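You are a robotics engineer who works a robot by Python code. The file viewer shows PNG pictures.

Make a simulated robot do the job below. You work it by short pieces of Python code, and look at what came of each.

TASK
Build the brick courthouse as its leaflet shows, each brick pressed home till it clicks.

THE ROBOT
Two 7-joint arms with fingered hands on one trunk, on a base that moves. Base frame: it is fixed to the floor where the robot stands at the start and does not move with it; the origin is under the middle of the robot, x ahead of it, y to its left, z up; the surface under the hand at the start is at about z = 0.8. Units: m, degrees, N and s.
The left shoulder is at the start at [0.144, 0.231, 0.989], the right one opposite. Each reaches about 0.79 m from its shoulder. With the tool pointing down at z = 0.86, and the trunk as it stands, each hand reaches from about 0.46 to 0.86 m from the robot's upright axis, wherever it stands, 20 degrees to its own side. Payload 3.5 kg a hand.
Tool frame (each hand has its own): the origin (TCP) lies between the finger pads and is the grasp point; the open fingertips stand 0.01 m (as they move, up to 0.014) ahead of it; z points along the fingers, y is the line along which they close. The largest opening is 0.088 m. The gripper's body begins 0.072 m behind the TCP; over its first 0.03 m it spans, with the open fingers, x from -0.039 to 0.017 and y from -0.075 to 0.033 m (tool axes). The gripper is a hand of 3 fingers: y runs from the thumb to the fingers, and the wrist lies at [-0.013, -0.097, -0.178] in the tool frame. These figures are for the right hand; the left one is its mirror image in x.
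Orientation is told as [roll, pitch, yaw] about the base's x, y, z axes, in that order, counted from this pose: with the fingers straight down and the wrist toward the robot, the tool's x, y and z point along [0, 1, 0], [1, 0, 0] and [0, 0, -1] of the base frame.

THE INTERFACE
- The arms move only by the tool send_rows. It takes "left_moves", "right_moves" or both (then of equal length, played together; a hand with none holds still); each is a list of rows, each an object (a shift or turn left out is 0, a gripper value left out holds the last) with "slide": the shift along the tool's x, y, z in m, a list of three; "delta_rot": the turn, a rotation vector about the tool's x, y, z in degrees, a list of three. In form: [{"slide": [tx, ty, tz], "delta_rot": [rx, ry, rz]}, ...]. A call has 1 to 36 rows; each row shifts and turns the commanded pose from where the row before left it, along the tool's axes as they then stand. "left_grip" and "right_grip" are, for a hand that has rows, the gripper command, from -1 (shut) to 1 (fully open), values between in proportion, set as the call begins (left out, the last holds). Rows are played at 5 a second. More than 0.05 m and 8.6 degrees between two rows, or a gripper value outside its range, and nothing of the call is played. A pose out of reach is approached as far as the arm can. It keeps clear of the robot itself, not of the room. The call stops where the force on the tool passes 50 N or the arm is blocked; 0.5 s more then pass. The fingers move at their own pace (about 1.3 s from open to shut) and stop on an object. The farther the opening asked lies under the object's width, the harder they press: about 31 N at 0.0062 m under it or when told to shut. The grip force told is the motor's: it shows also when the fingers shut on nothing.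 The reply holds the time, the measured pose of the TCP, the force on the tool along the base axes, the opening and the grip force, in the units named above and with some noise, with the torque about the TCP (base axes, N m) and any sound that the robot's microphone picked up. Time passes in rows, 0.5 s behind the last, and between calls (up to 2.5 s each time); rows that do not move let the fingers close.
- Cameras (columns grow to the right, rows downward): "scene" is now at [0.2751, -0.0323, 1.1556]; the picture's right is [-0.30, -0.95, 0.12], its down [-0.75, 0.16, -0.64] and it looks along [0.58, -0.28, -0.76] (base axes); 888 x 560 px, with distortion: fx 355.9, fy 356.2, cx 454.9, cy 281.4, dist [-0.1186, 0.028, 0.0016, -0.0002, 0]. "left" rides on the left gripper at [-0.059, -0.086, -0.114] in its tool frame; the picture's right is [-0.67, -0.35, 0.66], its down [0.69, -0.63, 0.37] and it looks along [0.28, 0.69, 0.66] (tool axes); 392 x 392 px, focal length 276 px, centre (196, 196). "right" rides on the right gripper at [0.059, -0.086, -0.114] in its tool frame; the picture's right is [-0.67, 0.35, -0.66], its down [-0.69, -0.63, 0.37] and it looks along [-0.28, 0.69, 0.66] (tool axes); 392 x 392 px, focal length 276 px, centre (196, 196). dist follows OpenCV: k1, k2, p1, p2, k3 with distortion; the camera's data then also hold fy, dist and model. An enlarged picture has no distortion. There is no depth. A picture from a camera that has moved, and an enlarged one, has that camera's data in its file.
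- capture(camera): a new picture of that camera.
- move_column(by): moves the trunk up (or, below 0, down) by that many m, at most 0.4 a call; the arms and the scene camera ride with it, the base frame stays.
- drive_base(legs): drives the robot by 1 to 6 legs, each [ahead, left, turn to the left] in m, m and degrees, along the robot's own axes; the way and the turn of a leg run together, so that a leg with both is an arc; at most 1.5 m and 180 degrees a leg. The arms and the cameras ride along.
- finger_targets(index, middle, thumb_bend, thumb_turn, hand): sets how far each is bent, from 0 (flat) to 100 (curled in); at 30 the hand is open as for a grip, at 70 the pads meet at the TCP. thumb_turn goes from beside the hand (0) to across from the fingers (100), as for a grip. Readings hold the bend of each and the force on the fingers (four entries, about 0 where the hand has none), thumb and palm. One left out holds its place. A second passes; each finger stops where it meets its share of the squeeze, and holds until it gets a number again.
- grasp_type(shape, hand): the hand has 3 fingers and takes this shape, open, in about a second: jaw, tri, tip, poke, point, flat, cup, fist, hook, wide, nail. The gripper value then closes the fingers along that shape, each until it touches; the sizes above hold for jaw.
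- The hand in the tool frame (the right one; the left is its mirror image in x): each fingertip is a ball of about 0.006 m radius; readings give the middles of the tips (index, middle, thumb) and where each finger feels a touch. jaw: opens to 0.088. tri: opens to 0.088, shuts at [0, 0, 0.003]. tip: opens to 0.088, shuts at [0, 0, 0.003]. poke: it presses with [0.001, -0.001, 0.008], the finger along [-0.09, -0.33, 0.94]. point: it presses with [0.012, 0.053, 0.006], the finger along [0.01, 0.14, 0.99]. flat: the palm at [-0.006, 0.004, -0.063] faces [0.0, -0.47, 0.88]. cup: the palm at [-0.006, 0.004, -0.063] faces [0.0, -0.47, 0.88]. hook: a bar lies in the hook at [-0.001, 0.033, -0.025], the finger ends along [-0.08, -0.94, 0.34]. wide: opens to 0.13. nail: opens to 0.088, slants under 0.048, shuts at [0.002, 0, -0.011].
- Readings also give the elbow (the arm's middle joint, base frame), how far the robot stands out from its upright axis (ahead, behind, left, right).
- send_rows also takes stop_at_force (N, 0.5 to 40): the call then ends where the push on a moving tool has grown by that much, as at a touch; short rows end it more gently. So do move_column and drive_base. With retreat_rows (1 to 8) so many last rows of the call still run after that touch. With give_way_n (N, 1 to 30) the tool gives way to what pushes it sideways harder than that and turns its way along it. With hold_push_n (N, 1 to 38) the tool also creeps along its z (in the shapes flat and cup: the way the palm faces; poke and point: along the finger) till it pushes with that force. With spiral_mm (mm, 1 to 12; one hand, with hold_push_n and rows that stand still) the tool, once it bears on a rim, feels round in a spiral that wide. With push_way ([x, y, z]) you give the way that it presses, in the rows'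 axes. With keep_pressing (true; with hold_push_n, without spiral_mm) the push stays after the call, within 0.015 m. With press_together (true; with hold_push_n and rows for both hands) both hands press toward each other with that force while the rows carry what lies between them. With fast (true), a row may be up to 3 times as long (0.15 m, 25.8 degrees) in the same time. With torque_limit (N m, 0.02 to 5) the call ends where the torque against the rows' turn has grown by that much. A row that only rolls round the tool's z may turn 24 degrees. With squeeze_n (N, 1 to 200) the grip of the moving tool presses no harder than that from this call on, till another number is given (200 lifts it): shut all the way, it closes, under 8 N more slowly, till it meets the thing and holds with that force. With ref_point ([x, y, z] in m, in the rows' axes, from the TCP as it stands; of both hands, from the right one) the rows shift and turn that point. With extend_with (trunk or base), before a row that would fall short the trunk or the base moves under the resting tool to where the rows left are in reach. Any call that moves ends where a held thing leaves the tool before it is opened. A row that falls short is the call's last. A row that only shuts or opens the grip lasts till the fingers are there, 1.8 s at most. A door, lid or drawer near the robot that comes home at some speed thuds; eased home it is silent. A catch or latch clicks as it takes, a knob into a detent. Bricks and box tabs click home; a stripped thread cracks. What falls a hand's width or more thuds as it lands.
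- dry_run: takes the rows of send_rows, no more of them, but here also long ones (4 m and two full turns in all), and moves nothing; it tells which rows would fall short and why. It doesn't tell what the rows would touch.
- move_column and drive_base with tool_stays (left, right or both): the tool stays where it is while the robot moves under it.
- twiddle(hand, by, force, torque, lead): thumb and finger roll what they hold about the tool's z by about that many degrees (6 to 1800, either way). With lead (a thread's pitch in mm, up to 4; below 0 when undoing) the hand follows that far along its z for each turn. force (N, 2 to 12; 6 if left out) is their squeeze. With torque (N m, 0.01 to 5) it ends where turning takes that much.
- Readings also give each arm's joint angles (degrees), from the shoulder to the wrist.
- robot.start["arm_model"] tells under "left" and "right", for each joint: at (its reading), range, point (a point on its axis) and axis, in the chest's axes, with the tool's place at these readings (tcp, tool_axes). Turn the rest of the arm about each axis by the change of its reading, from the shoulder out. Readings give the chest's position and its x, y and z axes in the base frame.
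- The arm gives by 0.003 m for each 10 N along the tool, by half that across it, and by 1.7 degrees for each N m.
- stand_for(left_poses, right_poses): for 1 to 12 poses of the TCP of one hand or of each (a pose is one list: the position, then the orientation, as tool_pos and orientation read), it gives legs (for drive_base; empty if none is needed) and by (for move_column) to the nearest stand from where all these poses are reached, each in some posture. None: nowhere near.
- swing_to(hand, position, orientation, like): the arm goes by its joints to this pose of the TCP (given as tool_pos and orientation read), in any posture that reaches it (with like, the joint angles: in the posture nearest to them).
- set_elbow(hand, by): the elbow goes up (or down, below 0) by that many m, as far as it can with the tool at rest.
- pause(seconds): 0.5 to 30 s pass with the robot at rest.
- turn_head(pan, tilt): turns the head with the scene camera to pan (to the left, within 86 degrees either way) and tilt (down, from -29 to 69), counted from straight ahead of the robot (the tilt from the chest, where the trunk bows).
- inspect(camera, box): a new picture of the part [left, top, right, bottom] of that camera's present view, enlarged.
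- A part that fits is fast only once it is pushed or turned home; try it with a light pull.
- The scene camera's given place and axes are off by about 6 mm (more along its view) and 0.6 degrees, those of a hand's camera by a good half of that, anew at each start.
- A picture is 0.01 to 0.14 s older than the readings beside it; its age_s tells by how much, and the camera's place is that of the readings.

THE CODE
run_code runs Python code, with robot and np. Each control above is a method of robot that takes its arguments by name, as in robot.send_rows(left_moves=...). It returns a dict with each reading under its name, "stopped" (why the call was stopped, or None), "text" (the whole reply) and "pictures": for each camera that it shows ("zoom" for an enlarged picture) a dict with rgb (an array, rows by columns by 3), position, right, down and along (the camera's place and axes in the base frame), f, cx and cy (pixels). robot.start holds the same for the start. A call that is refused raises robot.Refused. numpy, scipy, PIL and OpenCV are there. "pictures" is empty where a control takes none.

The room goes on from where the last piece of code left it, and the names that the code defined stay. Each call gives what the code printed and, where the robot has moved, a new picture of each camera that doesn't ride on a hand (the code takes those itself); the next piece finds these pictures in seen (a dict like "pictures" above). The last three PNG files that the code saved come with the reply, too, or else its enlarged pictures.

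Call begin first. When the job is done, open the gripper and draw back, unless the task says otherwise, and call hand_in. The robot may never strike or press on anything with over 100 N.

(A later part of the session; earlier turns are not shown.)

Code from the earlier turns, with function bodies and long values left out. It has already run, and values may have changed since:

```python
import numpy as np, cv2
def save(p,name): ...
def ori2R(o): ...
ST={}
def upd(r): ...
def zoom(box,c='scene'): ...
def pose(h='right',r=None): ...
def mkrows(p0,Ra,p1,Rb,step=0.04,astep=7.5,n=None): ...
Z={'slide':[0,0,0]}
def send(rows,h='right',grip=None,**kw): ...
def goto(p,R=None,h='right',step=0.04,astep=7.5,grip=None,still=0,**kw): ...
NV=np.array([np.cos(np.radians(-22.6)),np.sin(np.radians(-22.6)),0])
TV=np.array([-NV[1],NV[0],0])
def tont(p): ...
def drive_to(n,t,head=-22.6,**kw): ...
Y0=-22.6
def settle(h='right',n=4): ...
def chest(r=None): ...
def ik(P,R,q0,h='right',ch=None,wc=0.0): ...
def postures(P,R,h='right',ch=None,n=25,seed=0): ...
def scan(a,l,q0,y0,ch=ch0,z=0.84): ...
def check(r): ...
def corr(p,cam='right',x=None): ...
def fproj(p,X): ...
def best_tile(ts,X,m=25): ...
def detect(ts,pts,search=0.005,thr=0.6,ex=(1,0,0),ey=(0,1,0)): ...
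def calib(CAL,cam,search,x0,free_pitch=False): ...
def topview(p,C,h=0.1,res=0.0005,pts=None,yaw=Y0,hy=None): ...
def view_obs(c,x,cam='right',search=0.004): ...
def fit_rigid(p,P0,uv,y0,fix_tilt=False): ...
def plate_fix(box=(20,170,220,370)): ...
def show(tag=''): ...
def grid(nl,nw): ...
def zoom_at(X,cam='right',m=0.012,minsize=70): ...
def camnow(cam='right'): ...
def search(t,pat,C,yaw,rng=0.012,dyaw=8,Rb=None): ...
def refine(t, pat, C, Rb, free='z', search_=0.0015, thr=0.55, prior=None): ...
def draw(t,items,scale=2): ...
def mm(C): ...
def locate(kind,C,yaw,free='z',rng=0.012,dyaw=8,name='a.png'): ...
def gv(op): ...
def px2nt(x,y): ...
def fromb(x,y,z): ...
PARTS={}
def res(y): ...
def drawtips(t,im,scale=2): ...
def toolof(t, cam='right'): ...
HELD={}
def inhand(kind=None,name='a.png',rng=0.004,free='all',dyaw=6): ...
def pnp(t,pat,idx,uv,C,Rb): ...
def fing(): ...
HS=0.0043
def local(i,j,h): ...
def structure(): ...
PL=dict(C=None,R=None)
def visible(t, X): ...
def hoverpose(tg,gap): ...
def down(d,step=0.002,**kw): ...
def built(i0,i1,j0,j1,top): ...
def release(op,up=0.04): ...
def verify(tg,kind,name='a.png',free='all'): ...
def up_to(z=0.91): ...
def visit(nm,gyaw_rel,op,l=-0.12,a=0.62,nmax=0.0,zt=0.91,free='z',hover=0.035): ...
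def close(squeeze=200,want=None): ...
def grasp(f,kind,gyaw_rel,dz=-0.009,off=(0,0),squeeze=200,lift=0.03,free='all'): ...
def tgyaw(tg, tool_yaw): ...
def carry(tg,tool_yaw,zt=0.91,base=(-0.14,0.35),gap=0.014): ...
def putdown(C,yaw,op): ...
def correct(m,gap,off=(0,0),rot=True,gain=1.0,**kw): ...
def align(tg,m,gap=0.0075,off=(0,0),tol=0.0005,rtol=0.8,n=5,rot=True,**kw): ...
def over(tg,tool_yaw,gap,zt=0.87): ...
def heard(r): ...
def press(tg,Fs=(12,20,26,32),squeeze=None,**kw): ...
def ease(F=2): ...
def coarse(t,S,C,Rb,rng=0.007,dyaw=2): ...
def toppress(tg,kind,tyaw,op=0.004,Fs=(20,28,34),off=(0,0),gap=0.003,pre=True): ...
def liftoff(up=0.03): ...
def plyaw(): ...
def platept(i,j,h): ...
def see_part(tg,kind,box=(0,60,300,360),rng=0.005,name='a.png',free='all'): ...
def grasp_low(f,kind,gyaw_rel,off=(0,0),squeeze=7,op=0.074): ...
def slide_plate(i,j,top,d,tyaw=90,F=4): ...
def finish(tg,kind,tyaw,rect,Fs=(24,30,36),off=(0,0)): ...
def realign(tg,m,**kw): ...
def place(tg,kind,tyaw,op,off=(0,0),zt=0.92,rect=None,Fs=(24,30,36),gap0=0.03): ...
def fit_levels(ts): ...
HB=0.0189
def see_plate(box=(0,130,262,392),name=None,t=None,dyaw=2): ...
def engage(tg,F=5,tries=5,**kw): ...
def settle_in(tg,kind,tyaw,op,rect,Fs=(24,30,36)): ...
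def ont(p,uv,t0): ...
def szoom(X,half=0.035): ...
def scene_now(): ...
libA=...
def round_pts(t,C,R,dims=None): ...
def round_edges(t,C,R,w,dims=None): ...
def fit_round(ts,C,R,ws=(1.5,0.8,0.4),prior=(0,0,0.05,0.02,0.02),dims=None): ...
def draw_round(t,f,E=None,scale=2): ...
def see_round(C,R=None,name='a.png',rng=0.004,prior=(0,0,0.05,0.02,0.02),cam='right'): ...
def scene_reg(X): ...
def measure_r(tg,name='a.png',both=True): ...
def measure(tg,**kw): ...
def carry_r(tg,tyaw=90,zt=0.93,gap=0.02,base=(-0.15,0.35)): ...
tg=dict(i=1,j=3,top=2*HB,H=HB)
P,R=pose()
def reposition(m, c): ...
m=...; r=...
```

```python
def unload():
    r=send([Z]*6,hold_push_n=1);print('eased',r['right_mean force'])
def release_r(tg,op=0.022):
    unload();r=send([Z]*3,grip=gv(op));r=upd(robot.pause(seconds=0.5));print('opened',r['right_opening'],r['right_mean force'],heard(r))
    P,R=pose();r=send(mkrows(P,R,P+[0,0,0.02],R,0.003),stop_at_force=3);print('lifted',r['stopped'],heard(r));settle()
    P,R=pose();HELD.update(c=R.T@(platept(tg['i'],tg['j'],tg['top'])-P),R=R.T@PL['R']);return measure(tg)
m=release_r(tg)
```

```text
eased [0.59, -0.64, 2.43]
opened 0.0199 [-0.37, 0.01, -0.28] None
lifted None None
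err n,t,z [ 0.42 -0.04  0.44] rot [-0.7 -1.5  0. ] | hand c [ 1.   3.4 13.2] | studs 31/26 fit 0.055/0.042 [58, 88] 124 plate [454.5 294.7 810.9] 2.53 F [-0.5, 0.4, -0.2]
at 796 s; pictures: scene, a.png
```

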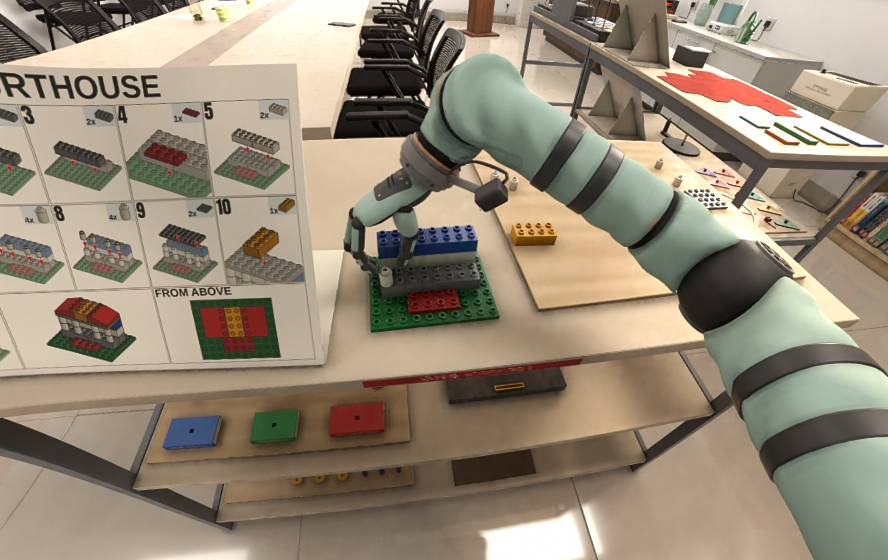

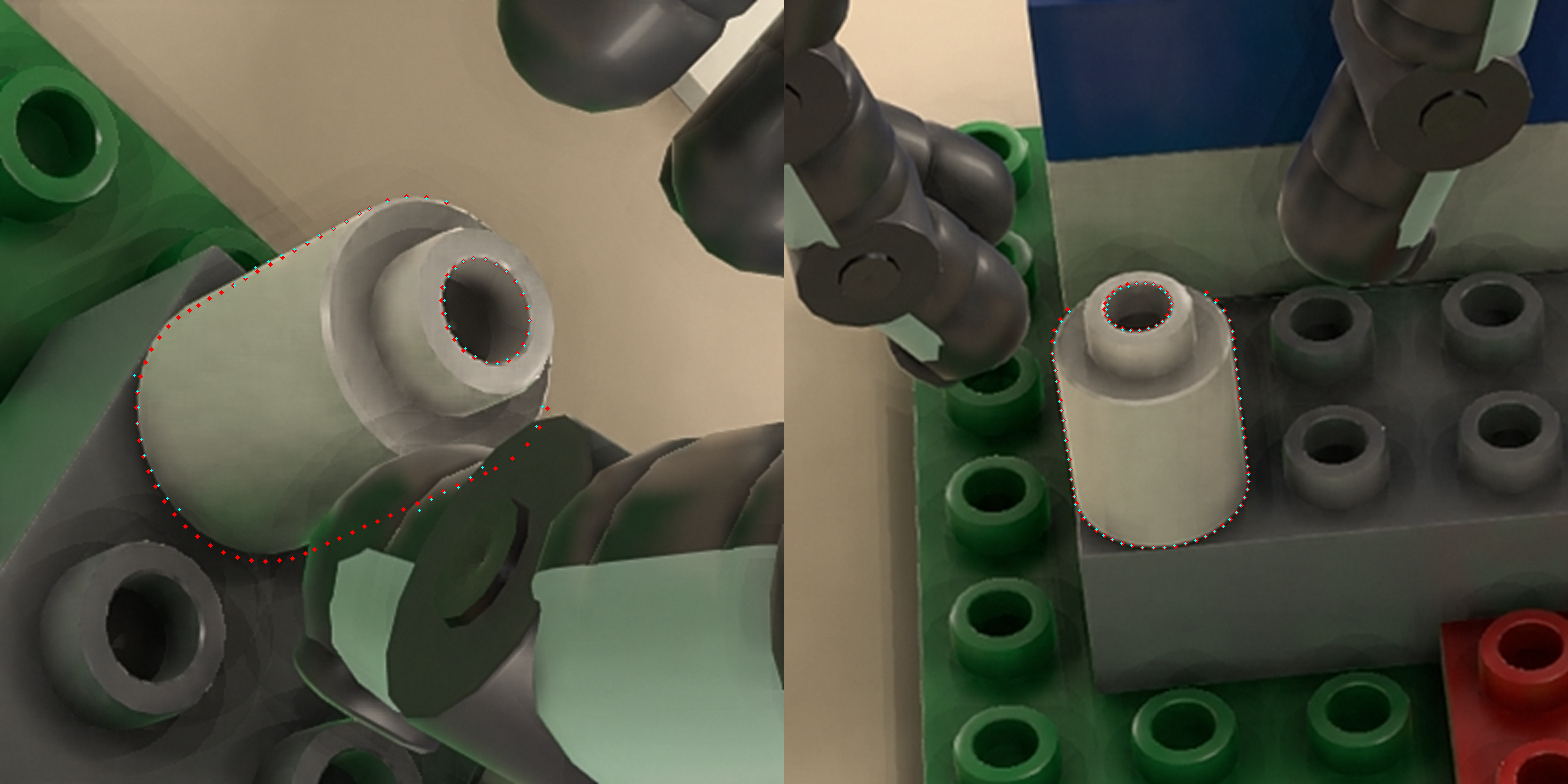

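```python
built(1,1,3,3,2*HB)
m=measure(tg,both=False,name=None)
def pick_r(C,gyaw=90,op=0.028,cz=-0.0035,squeeze=6):
    Rt=ori2R([0,0,Y0+gyaw])
    check(goto([C[0],C[1],pose()[0][2]],Rt,grip=gv(op),squeeze_n=200));check(goto(C+[0,0,0.028],Rt));settle();print(ST['right_joint angles'])
    f=locate('r',C,0,'xy',rng=0.010);fr=see_round(f['C']);c=np.array([0.0005,0.0035,0])
    check(send(mkrows(fr['P'],fr['Rt'],fr['C']-Rt@c+[0,0,0.012],Rt,0.006)));settle();fr=see_round(fr['C'])
    c[2]=cz
    for k in range(3):
        check(send(mkrows(fr['P'],fr['Rt'],fr['C']-Rt@c,Rt if k==0 else fr['Rt'],0.006)));settle();fr=see_round(fr['C'])
        if np.abs(fr['Rt'].T@(fr['C']-fr['P'])-c).max()<0.0013: break
    r=send([Z]*3,grip=gv(0.019),squeeze_n=squeeze);r=send([Z]*5,grip=-1,squeeze_n=squeeze);upd(robot.pause(seconds=1));fing();fr=see_round(fr['C'])
    P,R=pose();r=check(goto(P+[0,0,0.025],step=0.005));settle();fing();fr=see_round(fr['C']+pose()[0]-P,fr['R'])
    HELD.update(kind='r',c=fr['Rt'].T@(fr['C']-fr['P']),R=fr['Rt'].T@fr['R']);return fr
def visit_r(nm,gyaw=90,a=0.60,l=-0.08,**kw):
    C=PARTS[nm]['C']+[0,0,0.003]+0.003*NV-0.003*TV;n_,t_=tont(C);up_to(0.93)
    drive_to(min(0.012,n_-a),t_-l);return pick_r(C,gyaw,**kw)
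fr=visit_r('R6')
```

```text
err n,t,z [ 0.66  2.27 -2.65] rot [-0.7  1.4 -0. ] | hand c [-0.5  5.7 16.2] | studs 32 fit 0.062/0.058 [65] 52 plate [454.5 294.7 811. ] 2.52 F [-0.5, 0.4, -0.2]
base n,t [-0.0538 -0.0717] -22.1 None
[91.7, 52.3, -44.6, 86.7, 132.4, -95.7, -8.0]
part [ 538.5 -149.7  829. ] yaw 22.6 n 1 err 0.0 0.0 score 0.79
round [ 538.6 -149.3  828.5] tilt [-0.  0.] err 0.004 [67] 64 in tool [ 4.5  2.4 29.7]
round [ 537.  -149.   828.4] tilt [0.3 0.2] err 0.021 [66] 55 in tool [ 0.5  4.1 12.8]
round [ 537.4 -148.   828.5] tilt [ 0.3 -0. ] err 0.02 [65] 59 in tool [ 0.4  2.8 -4.4]
   tips [[8.2, 10.8, 3.4], [-7.9, 9.2, 2.3], [-0.1, -11.4, 1.7]] forces [4.3, 1.3, 0.0, 0.1, 5.2, 0.1] open 0.0097 gf 5.9 ['right_touch: [[0.0059, 0.0083, 0.0032], [-0.004, 0.0075, 0.0033], [-0.0003, -0.0058, 0.0027]]']
round [ 537.2 -146.4  828.9] tilt [-0.4  1.8] err 0.029 [42] 31 in tool [ 0.7  4.4 -4.7]
   tips [[6.8, 11.7, 2.8], [-7.9, 9.6, 3.2], [-0.5, -11.2, 3.5]] forces [4.5, 1.8, 0.0, 0.1, 5.4, 0.0] open 0.0092 gf 6.5 ['right_touch: [[0.0051, 0.0076, 0.003], [-0.0037, 0.0069, 0.003], [0.0, -0.0065, 0.0026]]']
round [ 536.6 -147.8  853.2] tilt [-0.9  1.7] err 0.031 [43] 37 in tool [ 0.5  4.4 -4.4]
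at 812 s; pictures: scene, a.png
```

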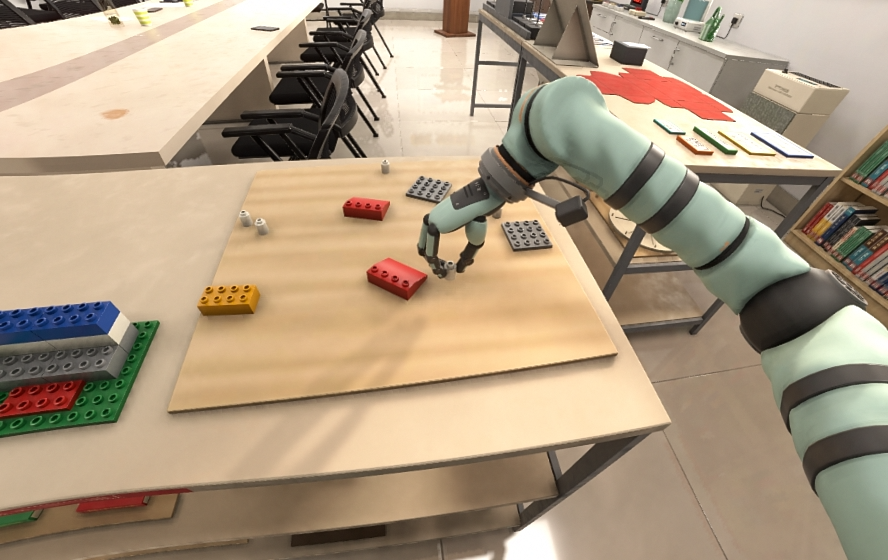

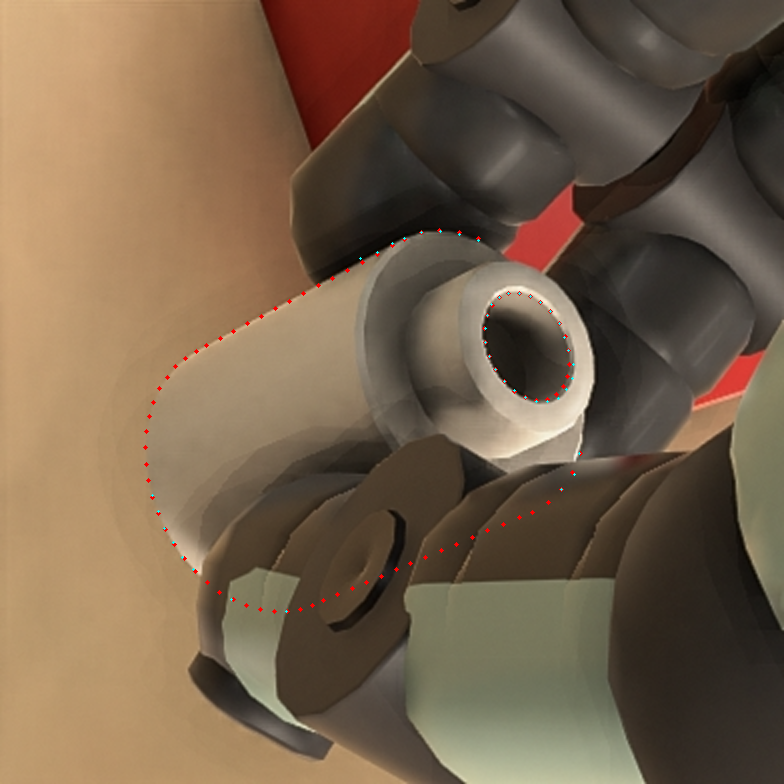

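```python
libA=libA.replace("(sat<0.3)*(inner.mean(1)>55)*(inner[:,0]>=inner[:,1]-2)","(sat<0.42)*(inner.mean(1)>55)*(inner[:,0]>=inner[:,1]-16)").replace("RB=0.0077","RB=0.00787");exec(libA)
def seat_r(tg,m,Fs=(4,6,8,10)):
    m=align(tg,m,0.009,rot=np.abs(m['er']).max()>2.5,rtol=2.5,tol=0.001,n=2)
    for k in range(4):
        m=align(tg,m,0.0064,rot=False,tol=0.0004,n=5)
        if m['e'][2]>0.0045:
            r=down(0.005,0.001,stop_at_force=1.5);print('touch',r['stopped'] is not None,r['right_ft_force'],heard(r));m=measure(tg)
        if m['e'][2]<0.0043 and np.abs(m['e'][:2]).max()<0.0006: break
    else: raise RuntimeError('not engaged')
    return press_r(tg,Fs)
def press_r(tg,Fs):
    for F in Fs:
        r=send([Z]*7,hold_push_n=F);h=heard(r);print('press',F,r['right_mean force'],ST['right_finger forces'],'HEARD',h);m=measure(tg)
        if 'click' in str(h): return m,True
        if np.abs(m['er']).max()>6 or np.abs(m['e'][:2]).max()>0.001: break
    return m,False
tg=dict(i=3,j=3,top=2*HB,H=HB)
m=carry_r(tg,gap=0.028)
m,ok=seat_r(tg,m);print(ok)
```

```text
base n,t [-0.1514  0.3515] -21.8 None
[96.0, 46.6, -46.0, 82.4, 132.2, -96.5, -7.1]
err n,t,z [-0.56 -1.98 29.36] rot [-1.9  0.4  0. ] | hand c [ 0.8  3.5 -5.4] | studs 39/27 fit 0.071/0.061 [67, 76] 102 plate [455.3 294.6 808.8] 2.60 F [0.6, -0.5, 0.2]
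err n,t,z [0.22 1.46 9.44] rot [-1.7 -0.2 -0. ] | hand c [ 0.8  3.4 -5.5] | studs 36/29 fit 0.057/0.068 [71, 75] 105 plate [454.3 293.1 808.8] 2.55 F [-0.7, 0.2, -0.3]
err n,t,z [-0.14 -0.58  8.81] rot [-1.6 -0.1 -0. ] | hand c [ 0.8  3.5 -5.5] | studs 36/32 fit 0.057/0.054 [67, 76] 117 plate [454.4 293.7 808.9] 2.60 F [0.5, -0.6, -0.3]
err n,t,z [-0.28 -0.72  6.97] rot [-1.6 -0.2 -0. ] | hand c [ 0.8  3.4 -5.5] | studs 35/30 fit 0.049/0.054 [69, 74] 113 plate [455.2 294.2 809. ] 2.60 F [0.4, 0.6, -0.2]
err n,t,z [-0.33 -0.82  6.34] rot [-1.6 -0.2 -0. ] | hand c [ 0.8  3.5 -5.5] | studs 35/31 fit 0.052/0.052 [66, 74] 117 plate [454.  294.6 809.5] 2.60 F [-0.7, -0.4, -0.2]
err n,t,z [-0.05  0.95  6.15] rot [-1.6 -0.1  0. ] | hand c [ 0.8  3.5 -5.5] | studs 35/31 fit 0.048/0.057 [70, 75] 116 plate [453.9 293.6 810.5] 2.48 F [0.2, 0.2, -0.3]
err n,t,z [ 0.13 -0.19  6.52] rot [-2.  -0.1 -0. ] | hand c [ 0.4  3.6 -5.5] | studs 35/31 fit 0.049/0.050 [70, 74] 123 plate [454.4 294.1 809. ] 2.55 F [-0.1, -0.7, -0.6]
touch True [0.2, 0.1, -0.3] None
err n,t,z [ 0.16 -0.03  3.43] rot [-1.6 -0.3  0. ] | hand c [ 0.6  3.5 -5.6] | studs 34/31 fit 0.059/0.049 [71, 75] 119 plate [454.3 293.4 809.4] 2.63 F [0.2, 0.1, -0.3]
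press 4 [0.04, -0.18, 2.65] [4.6, 2.4, 0.0, 0.0, 5.4, 0.0] HEARD None
err n,t,z [0.18 0.01 2.27] rot [-1.2 -0.8 -0. ] | hand c [ 0.6  3.6 -6. ] | studs 34/31 fit 0.048/0.051 [70, 73] 121 plate [454.4 293.7 808.9] 2.55 F [-0.1, -0.3, 1.2]
press 6 [0.65, -0.8, 4.52] [4.8, 4.8, 0.1, 0.1, 5.2, 0.0] HEARD None
err n,t,z [0.14 0.03 1.18] rot [-0.4 -0.6  0. ] | hand c [ 0.6  3.2 -6.2] | studs 34/30 fit 0.048/0.053 [72, 71] 114 plate [454.8 294.4 808.3] 2.70 F [0.5, -0.4, 5.2]
press 8 [0.73, -1.26, 7.26] [5.1, 5.3, 0.0, 0.1, 7.4, 0.0] HEARD click
err n,t,z [0.21 0.04 0.51] rot [-0.  -0.3  0. ] | hand c [ 0.6  3.1 -6.4] | studs 33/31 fit 0.041/0.055 [68, 70] 116 plate [454.2 293.6 808.6] 2.53 F [-0.6, -0.1, 8.4]
True
at 834 s; pictures: scene, a.png
```

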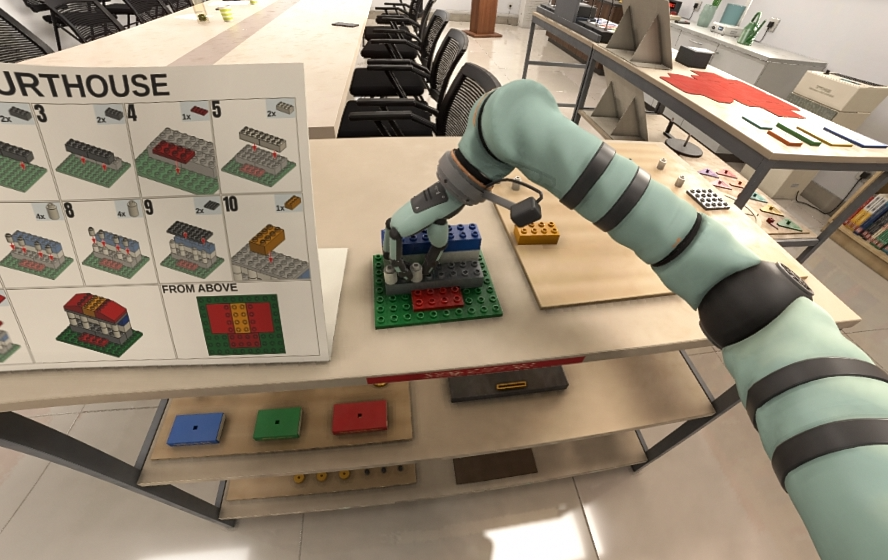

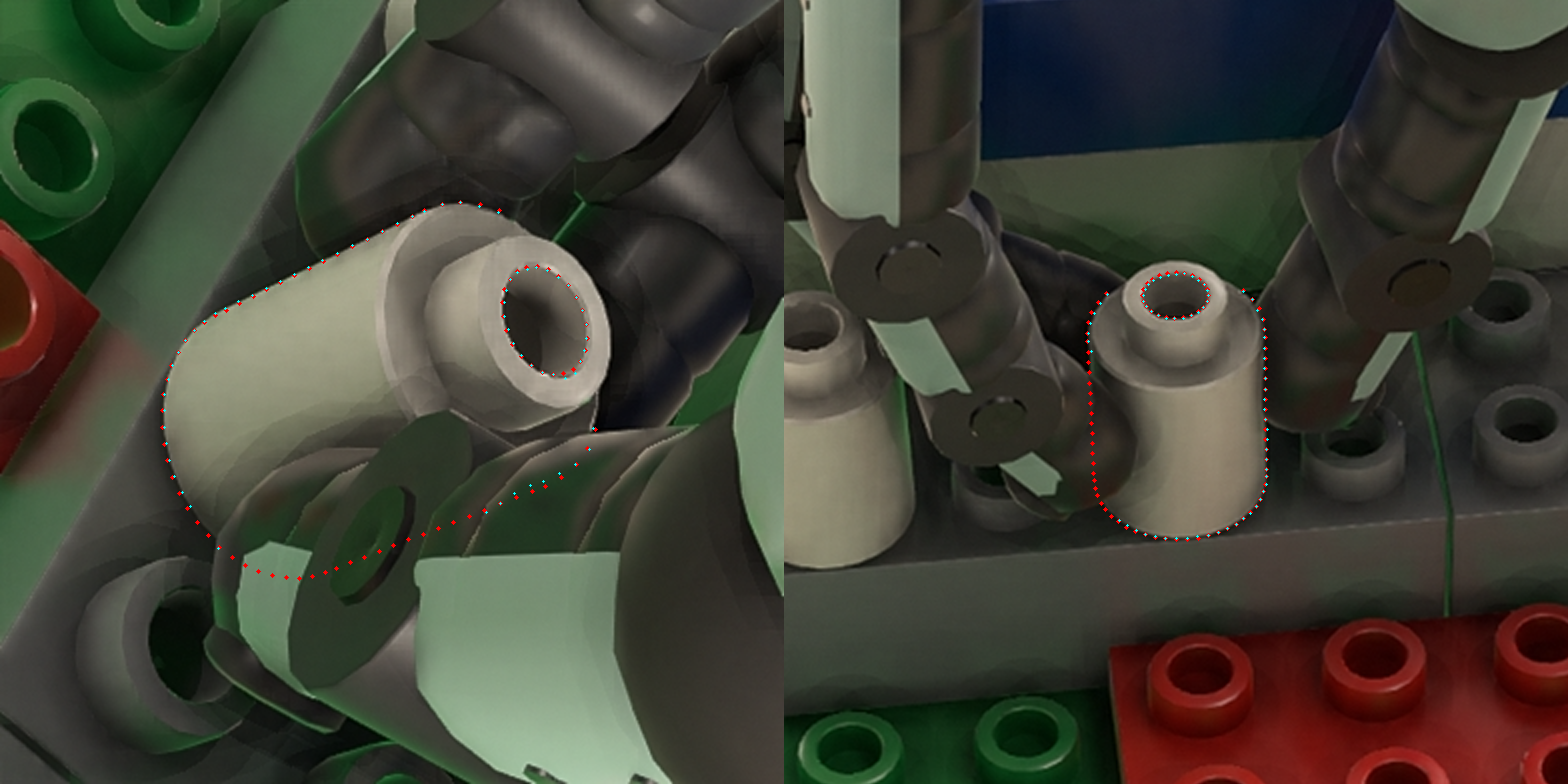

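```python
m=release_r(tg,0.02);built(3,3,3,3,2*HB)
fr=visit_r('R2',0,l=-0.15)
tg=dict(i=6,j=3,top=2*HB,H=HB)
m=carry_r(tg,gap=0.028)
m,ok=seat_r(tg,m);print(ok)
```

```text
eased [0.65, -0.14, 2.62]
opened 0.0184 [0.28, 0.36, 0.45] pop
lifted None None
err n,t,z [0.12 0.03 0.62] rot [ 0.2 -0.3  0. ] | hand c [ 2.8  3.9 13.9] | studs 37/36 fit 0.069/0.050 [86, 88] 158 plate [452.  294.5 808.5] 3.55 F [-0.3, -0.3, 0.4]
base n,t [0.0125 0.2685] -22.0 None
[104.1, 63.4, -67.0, 99.1, 91.3, -91.6, 89.8]
part [681.9 116.6 829. ] yaw 22.6 n 1 err 0.0 0.0 score 0.79
round [682.2 116.4 828.6] tilt [ 0.  -0.1] err 0.002 [84] 80 in tool [-2.2  3.9 29.2]
round [681.5 115.8 828.3] tilt [ 0.2 -0.1] err 0.003 [88] 84 in tool [ 0.6  4.5 12.8]
round [682.4 114.9 828.7] tilt [0.1 0. ] err 0.005 [88] 85 in tool [ 1.3  2.8 -3.6]
   tips [[6.9, 10.7, 3.2], [-6.4, 7.4, 3.7], [-0.4, -11.9, 2.6]] forces [3.6, 1.8, 0.1, 0.1, 5.1, 0.0] open 0.0088 gf 5.6 ['right_touch: [[0.0057, 0.0077, 0.0026], [-0.0043, 0.004, 0.0029], [0.0014, -0.0077, 0.0027]]']
round [681.9 115.8 829.4] tilt [-0.1  1.9] err 0.006 [78] 71 in tool [ 2.2  2.4 -4.3]
   tips [[7.7, 10.7, 3.9], [-7.9, 6.7, 4.8], [0.5, -10.8, 1.2]] forces [4.1, 1.5, 0.0, 0.0, 4.9, 0.0] open 0.0064 gf 6.0 ['right_touch: [[0.0062, 0.0084, 0.0035], [-0.0042, 0.0044, 0.0041], [0.0007, -0.007, 0.0026]]']
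round [683.9 115.8 853.5] tilt [2.4 2.6] err 0.007 [81] 71 in tool [ 2.2  3.5 -3.6]
base n,t [-0.1479  0.3488] -22.2 None
[93.6, 52.2, -44.4, 85.1, 136.4, -99.1, -9.3]
err n,t,z [-0.62 -2.96 30.49] rot [-1.5 -1.4  0. ] | hand c [ 2.4  2.9 -4.3] | studs 45/25 fit 0.053/0.050 [70, 77] 132 plate [452.3 295.4 810. ] 3.50 F [0.5, 0.2, -0.8]
err n,t,z [-0.99  0.36  8.92] rot [-1.6 -1.6 -0. ] | hand c [ 2.5  2.8 -4.6] | studs 37/26 fit 0.045/0.058 [74, 75] 128 plate [451.8 295.3 807.9] 3.54 F [-0.3, -0.1, 0.1]
err n,t,z [ 0.21 -0.73  6.59] rot [-1.7 -1.6  0. ] | hand c [ 2.1  2.6 -4.6] | studs 36/26 fit 0.045/0.052 [74, 75] 135 plate [453.1 294.  808.6] 3.58 F [0.2, 0.3, 0.0]
err n,t,z [0.3  0.08 5.94] rot [-1.4 -1.7  0. ] | hand c [ 2.2  2.5 -4.5] | studs 37/26 fit 0.045/0.050 [72, 75] 131 plate [453.2 294.9 809.9] 3.54 F [1.2, 0.3, 0.4]
touch True [0.0, 1.2, -1.1] None
err n,t,z [0.12 0.1  3.58] rot [-1.1 -2.5  0. ] | hand c [ 2.7  2.6 -4.6] | studs 36/26 fit 0.047/0.047 [69, 75] 115 plate [452.4 294.6 807.2] 3.49 F [0.0, 1.2, -1.1]
press 4 [0.3, -0.02, 3.28] [5.3, 1.6, 0.1, 0.1, 6.0, 0.1] HEARD None
err n,t,z [0.11 0.19 3.06] rot [-1.2 -2.8  0. ] | hand c [ 2.7  2.6 -5.1] | studs 35/29 fit 0.045/0.051 [73, 74] 125 plate [451.4 295.7 809. ] 3.48 F [-0.9, 0.0, 4.1]
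press 6 [0.21, 0.1, 3.86] [5.5, 2.2, 0.0, 0.0, 6.3, 0.0] HEARD None
err n,t,z [0.13 0.08 0.86] rot [-0.9 -1.7 -0. ] | hand c [ 2.4  2.5 -5.6] | studs 35/29 fit 0.044/0.044 [72, 70] 99 plate [451.7 295.6 808.1] 3.62 F [2.3, -1.1, 6.1]
press 8 [1.62, -0.87, 7.22] [5.8, 2.5, 0.0, 0.1, 6.9, 0.1] HEARD click
err n,t,z [0.08 0.12 0.62] rot [-0.  -0.6  0. ] | hand c [ 2.   2.2 -6.2] | studs 35/27 fit 0.035/0.058 [68, 68] 105 plate [451.8 294.9 810.1] 3.49 F [1.3, -0.8, 8.4]
True
at 876 s; pictures: scene, a.png
```

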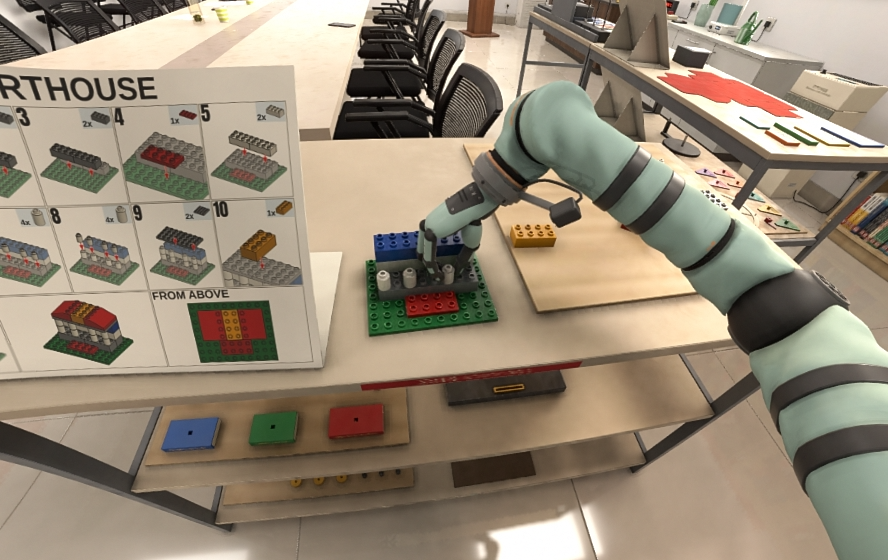

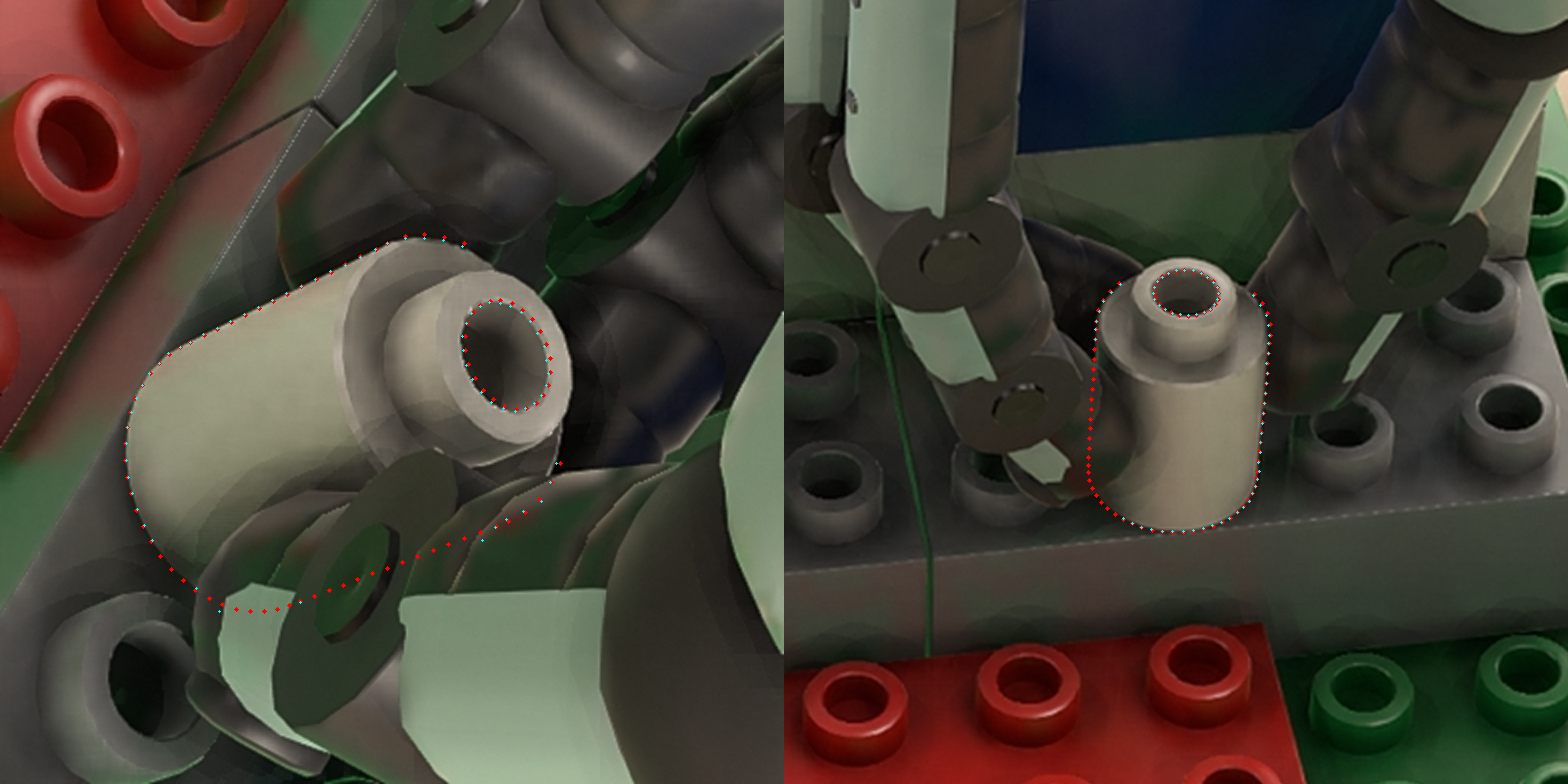

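```python
m=release_r(tg,0.022);built(6,6,3,3,2*HB)
P,R=pose();check(goto(P+[0,0,0.03]));check(goto(platept(5.5,3,2*HB+0.045),grip=gv(0.05)));settle()
def check_rounds(lst,name='a.png'):
    fp=see_plate((0,60,300,360));t2,f2=scene_reg(platept(np.mean([a for a,_ in lst]),3,2*HB));out=[]
    A=fp['R']@f2['R'].T
    def reg(t):
        t=dict(t);t['position']=fp['C']+A@(t['position']-f2['C'])
        for k in ('right','down','along'): t[k]=A@t[k]
        return t
    for i,lv in lst:
        T=fp['C']+fp['R']@local(i,3,lv*HB);ta=zoom_at(np.array([T,T-[0,0,0.023]]),m=0.014);tb=reg(szoom(T-[0,0,0.01],0.02))
        fr=fit_round([ta,tb],T,fp['R'],ws=(1.5,1.0,0.6,0.4),prior=(0,0,0.02,0.01,0.01))
        B=fr['C']-fr['R'][:,2]*(HB+HS);TB=T-fp['R'][:,2]*(HB+HS)
        print(i,lv,'bottom err',(fp['R'].T@(B-TB)*1000).round(2),'top err',(fp['R'].T@(fr['C']-T)*1000).round(2),'tilt',np.degrees(fp['R'].T@fr['R'][:,2])[:2].round(1),round(fr['err'],3),fr['n'],fr['inl'])
        out.append(np.vstack([draw_round(ta,fr,fr['E'][0],1),cv2.resize(draw_round(tb,fr,fr['E'][1],1)[:,163:725],(392,392))]))
    save(np.hstack(out),name)
check_rounds([(1,2),(3,2),(6,2)]);save(zoom([355,225,505,335]),'b.png')
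```

```text
eased [1.15, -0.14, 2.97]
opened 0.0195 [-0.33, -0.11, 0.17] None
lifted None None
err n,t,z [0.1  0.11 0.56] rot [ 0.3 -0.4 -0. ] | hand c [ 3.2  2.1 15.4] | studs 43/31 fit 0.055/0.051 [88, 88] 163 plate [452.2 295.6 809. ] 3.39 F [0.0, -0.2, 0.3]
1 2 bottom err [ 0.3  -0.03  0.56] top err [-0.47  0.3   0.55] tilt [-1.9  0.8] 0.048 [60, 88] 128
3 2 bottom err [0.11 0.02 0.53] top err [-0.04 -0.07  0.53] tilt [-0.4 -0.2] 0.052 [88, 88] 153
6 2 bottom err [0.03 0.14 0.51] top err [-0.14 -0.11  0.5 ] tilt [-0.4 -0.6] 0.048 [88, 88] 155
at 884 s; pictures: scene, a.png, b.png
```

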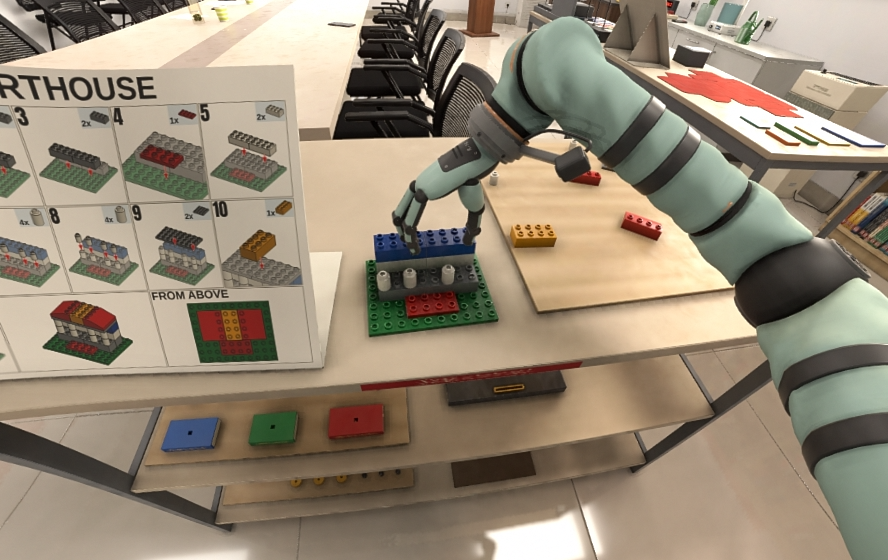

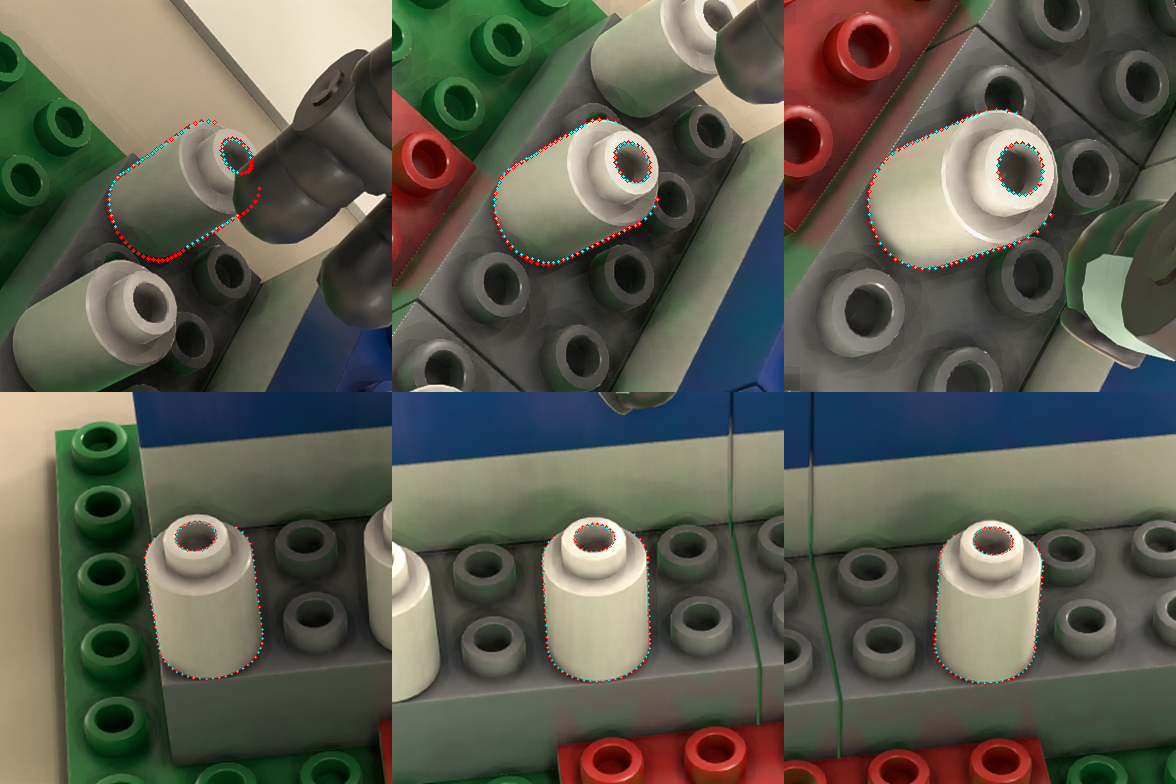

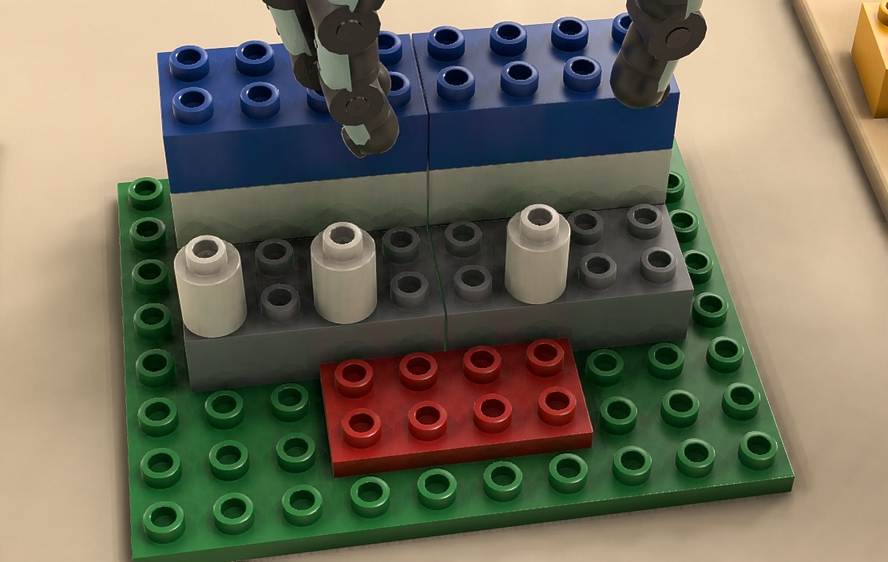

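```python
up_to(0.91);r=upd(robot.grasp_type(shape='poke',hand='right'));print(r['right_fingertips'])
def poke(i,j,top,F=8,tyaw=90,name='b.png',step=0.0006):
    Rt=ori2R([0,0,plyaw()+tyaw]);tip=np.array(ST['right_fingertips'][0])+[0.0005,0.002,0]
    T=platept(i,j,top)+[0,0,0.006];P1=T-Rt@tip
    check(goto([P1[0],P1[1],max(pose()[0][2],P1[2]+0.02)],Rt));check(goto(P1+[0,0,0.008],Rt,step=0.01));settle()
    for k in range(3):
        fp=see_plate((0,130,262,392));P,R=toolof(fp['t']);T=fp['C']+fp['R']@local(i,j,top+0.006);e=P+R@tip-T;print('tip err',(fp['R'].T@e*1000).round(1))
        if k and np.abs(e[:2]).max()<0.0008: break
        send(mkrows(P,R,T+[0,0,0.004]-R@tip,R,0.004));settle()
    t=szoom(T,0.025);t2=zoom_at(T,m=0.022);save(np.hstack([t['rgb'],cv2.resize(t2['rgb'],(562,562))]),name)
def push_down(F=8,d=0.012,step=0.0006):
    r=down(d,step,stop_at_force=F);print('push',r['stopped'] is not None,r['right_ft_force'],ST['right_finger forces'],'HEARD',heard(r));return r
poke(1,3,2*HB)
```

```text
[[0.0034, -0.0053, 0.0007], [-0.008, -0.0032, -0.0359], [0.0131, 0.0031, -0.0318]]
tip err [ 2.3 -0.2  9.4]
tip err [-0.3  0.7  3.6]
at 890 s; pictures: scene, b.png
```

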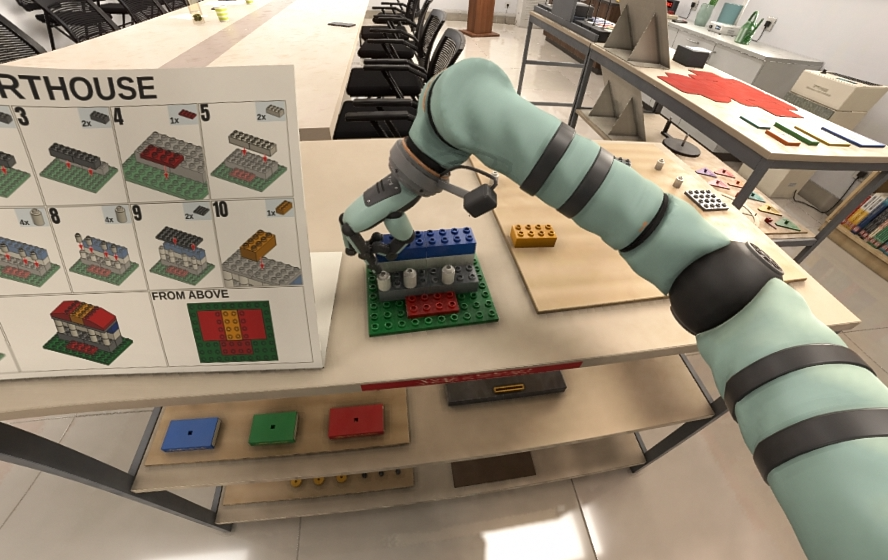

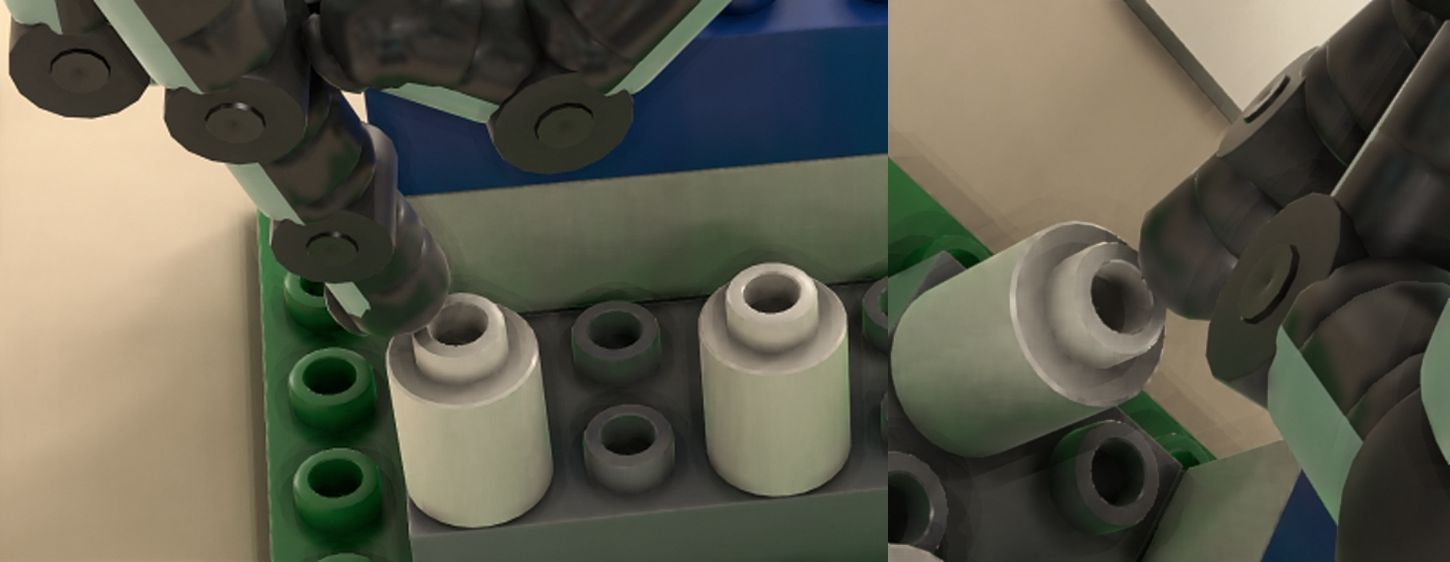

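```python
print(ST['right_fingertips']);poke(1,3,2*HB)
```

```text
[[0.0021, 0.0013, 0.003], [-0.0079, -0.0031, -0.0391], [0.0053, -0.003, -0.0343]]
tip err [ 0.6 -3.   8.4]
tip err [-0.7 -0.4  4.5]
at 893 s; pictures: scene, b.png
```

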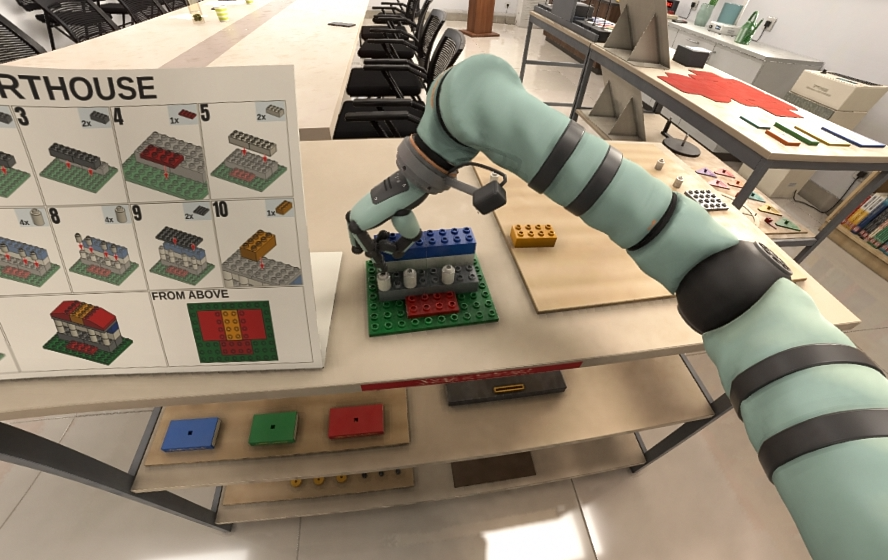

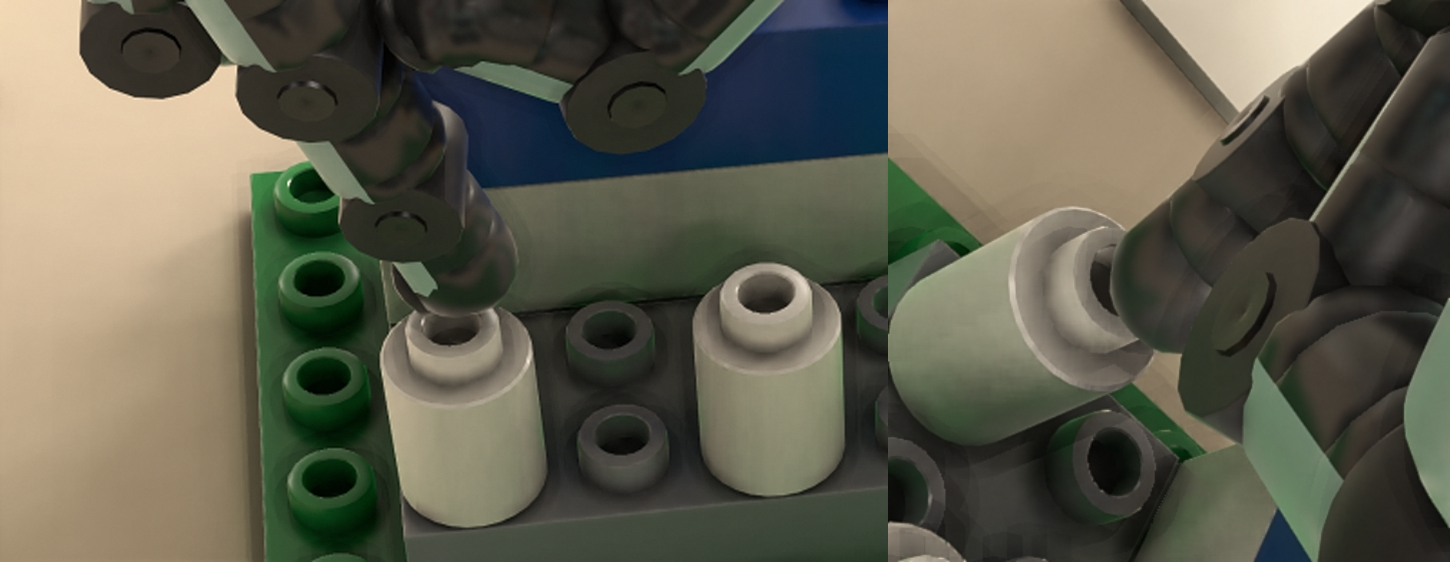

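```python
r=push_down(8);fing()
t=szoom(platept(1,3,2*HB),0.025);save(t,'b.png')
P,R=pose();r=send(mkrows(P,R,P+[0,0,0.012],R,0.002)+mkrows(P,R,P+[0,0,0.02],R,0.01));print(heard(r));
check(goto(platept(3.5,3,2*HB+0.05)));settle();check_rounds([(1,2),(3,2)])
```

```text
push True [0.4, -0.1, 2.2] [2.5, 0.1, 0.1, 0.0, 0.1, 0.0] HEARD click
   tips [[1.9, -0.8, 1.5], [-7.9, -3.1, -39.1], [5.3, -3.0, -34.3]] forces [2.5, 0.1, 0.1, 0.0, 0.1, 0.0] open 0.0 gf 0.0 ['right_touch: [[0.0033, 0.0018, 0.0075], -, -]']
None
1 2 bottom err [ 0.19 -0.02  0.51] top err [-0.36 -0.24  0.5 ] tilt [-1.4 -0.5] 0.051 [74, 88] 146
3 2 bottom err [0.12 0.03 0.56] top err [-0.05 -0.09  0.56] tilt [-0.4 -0.3] 0.051 [88, 88] 144
at 900 s; pictures: scene, b.png, a.png
```

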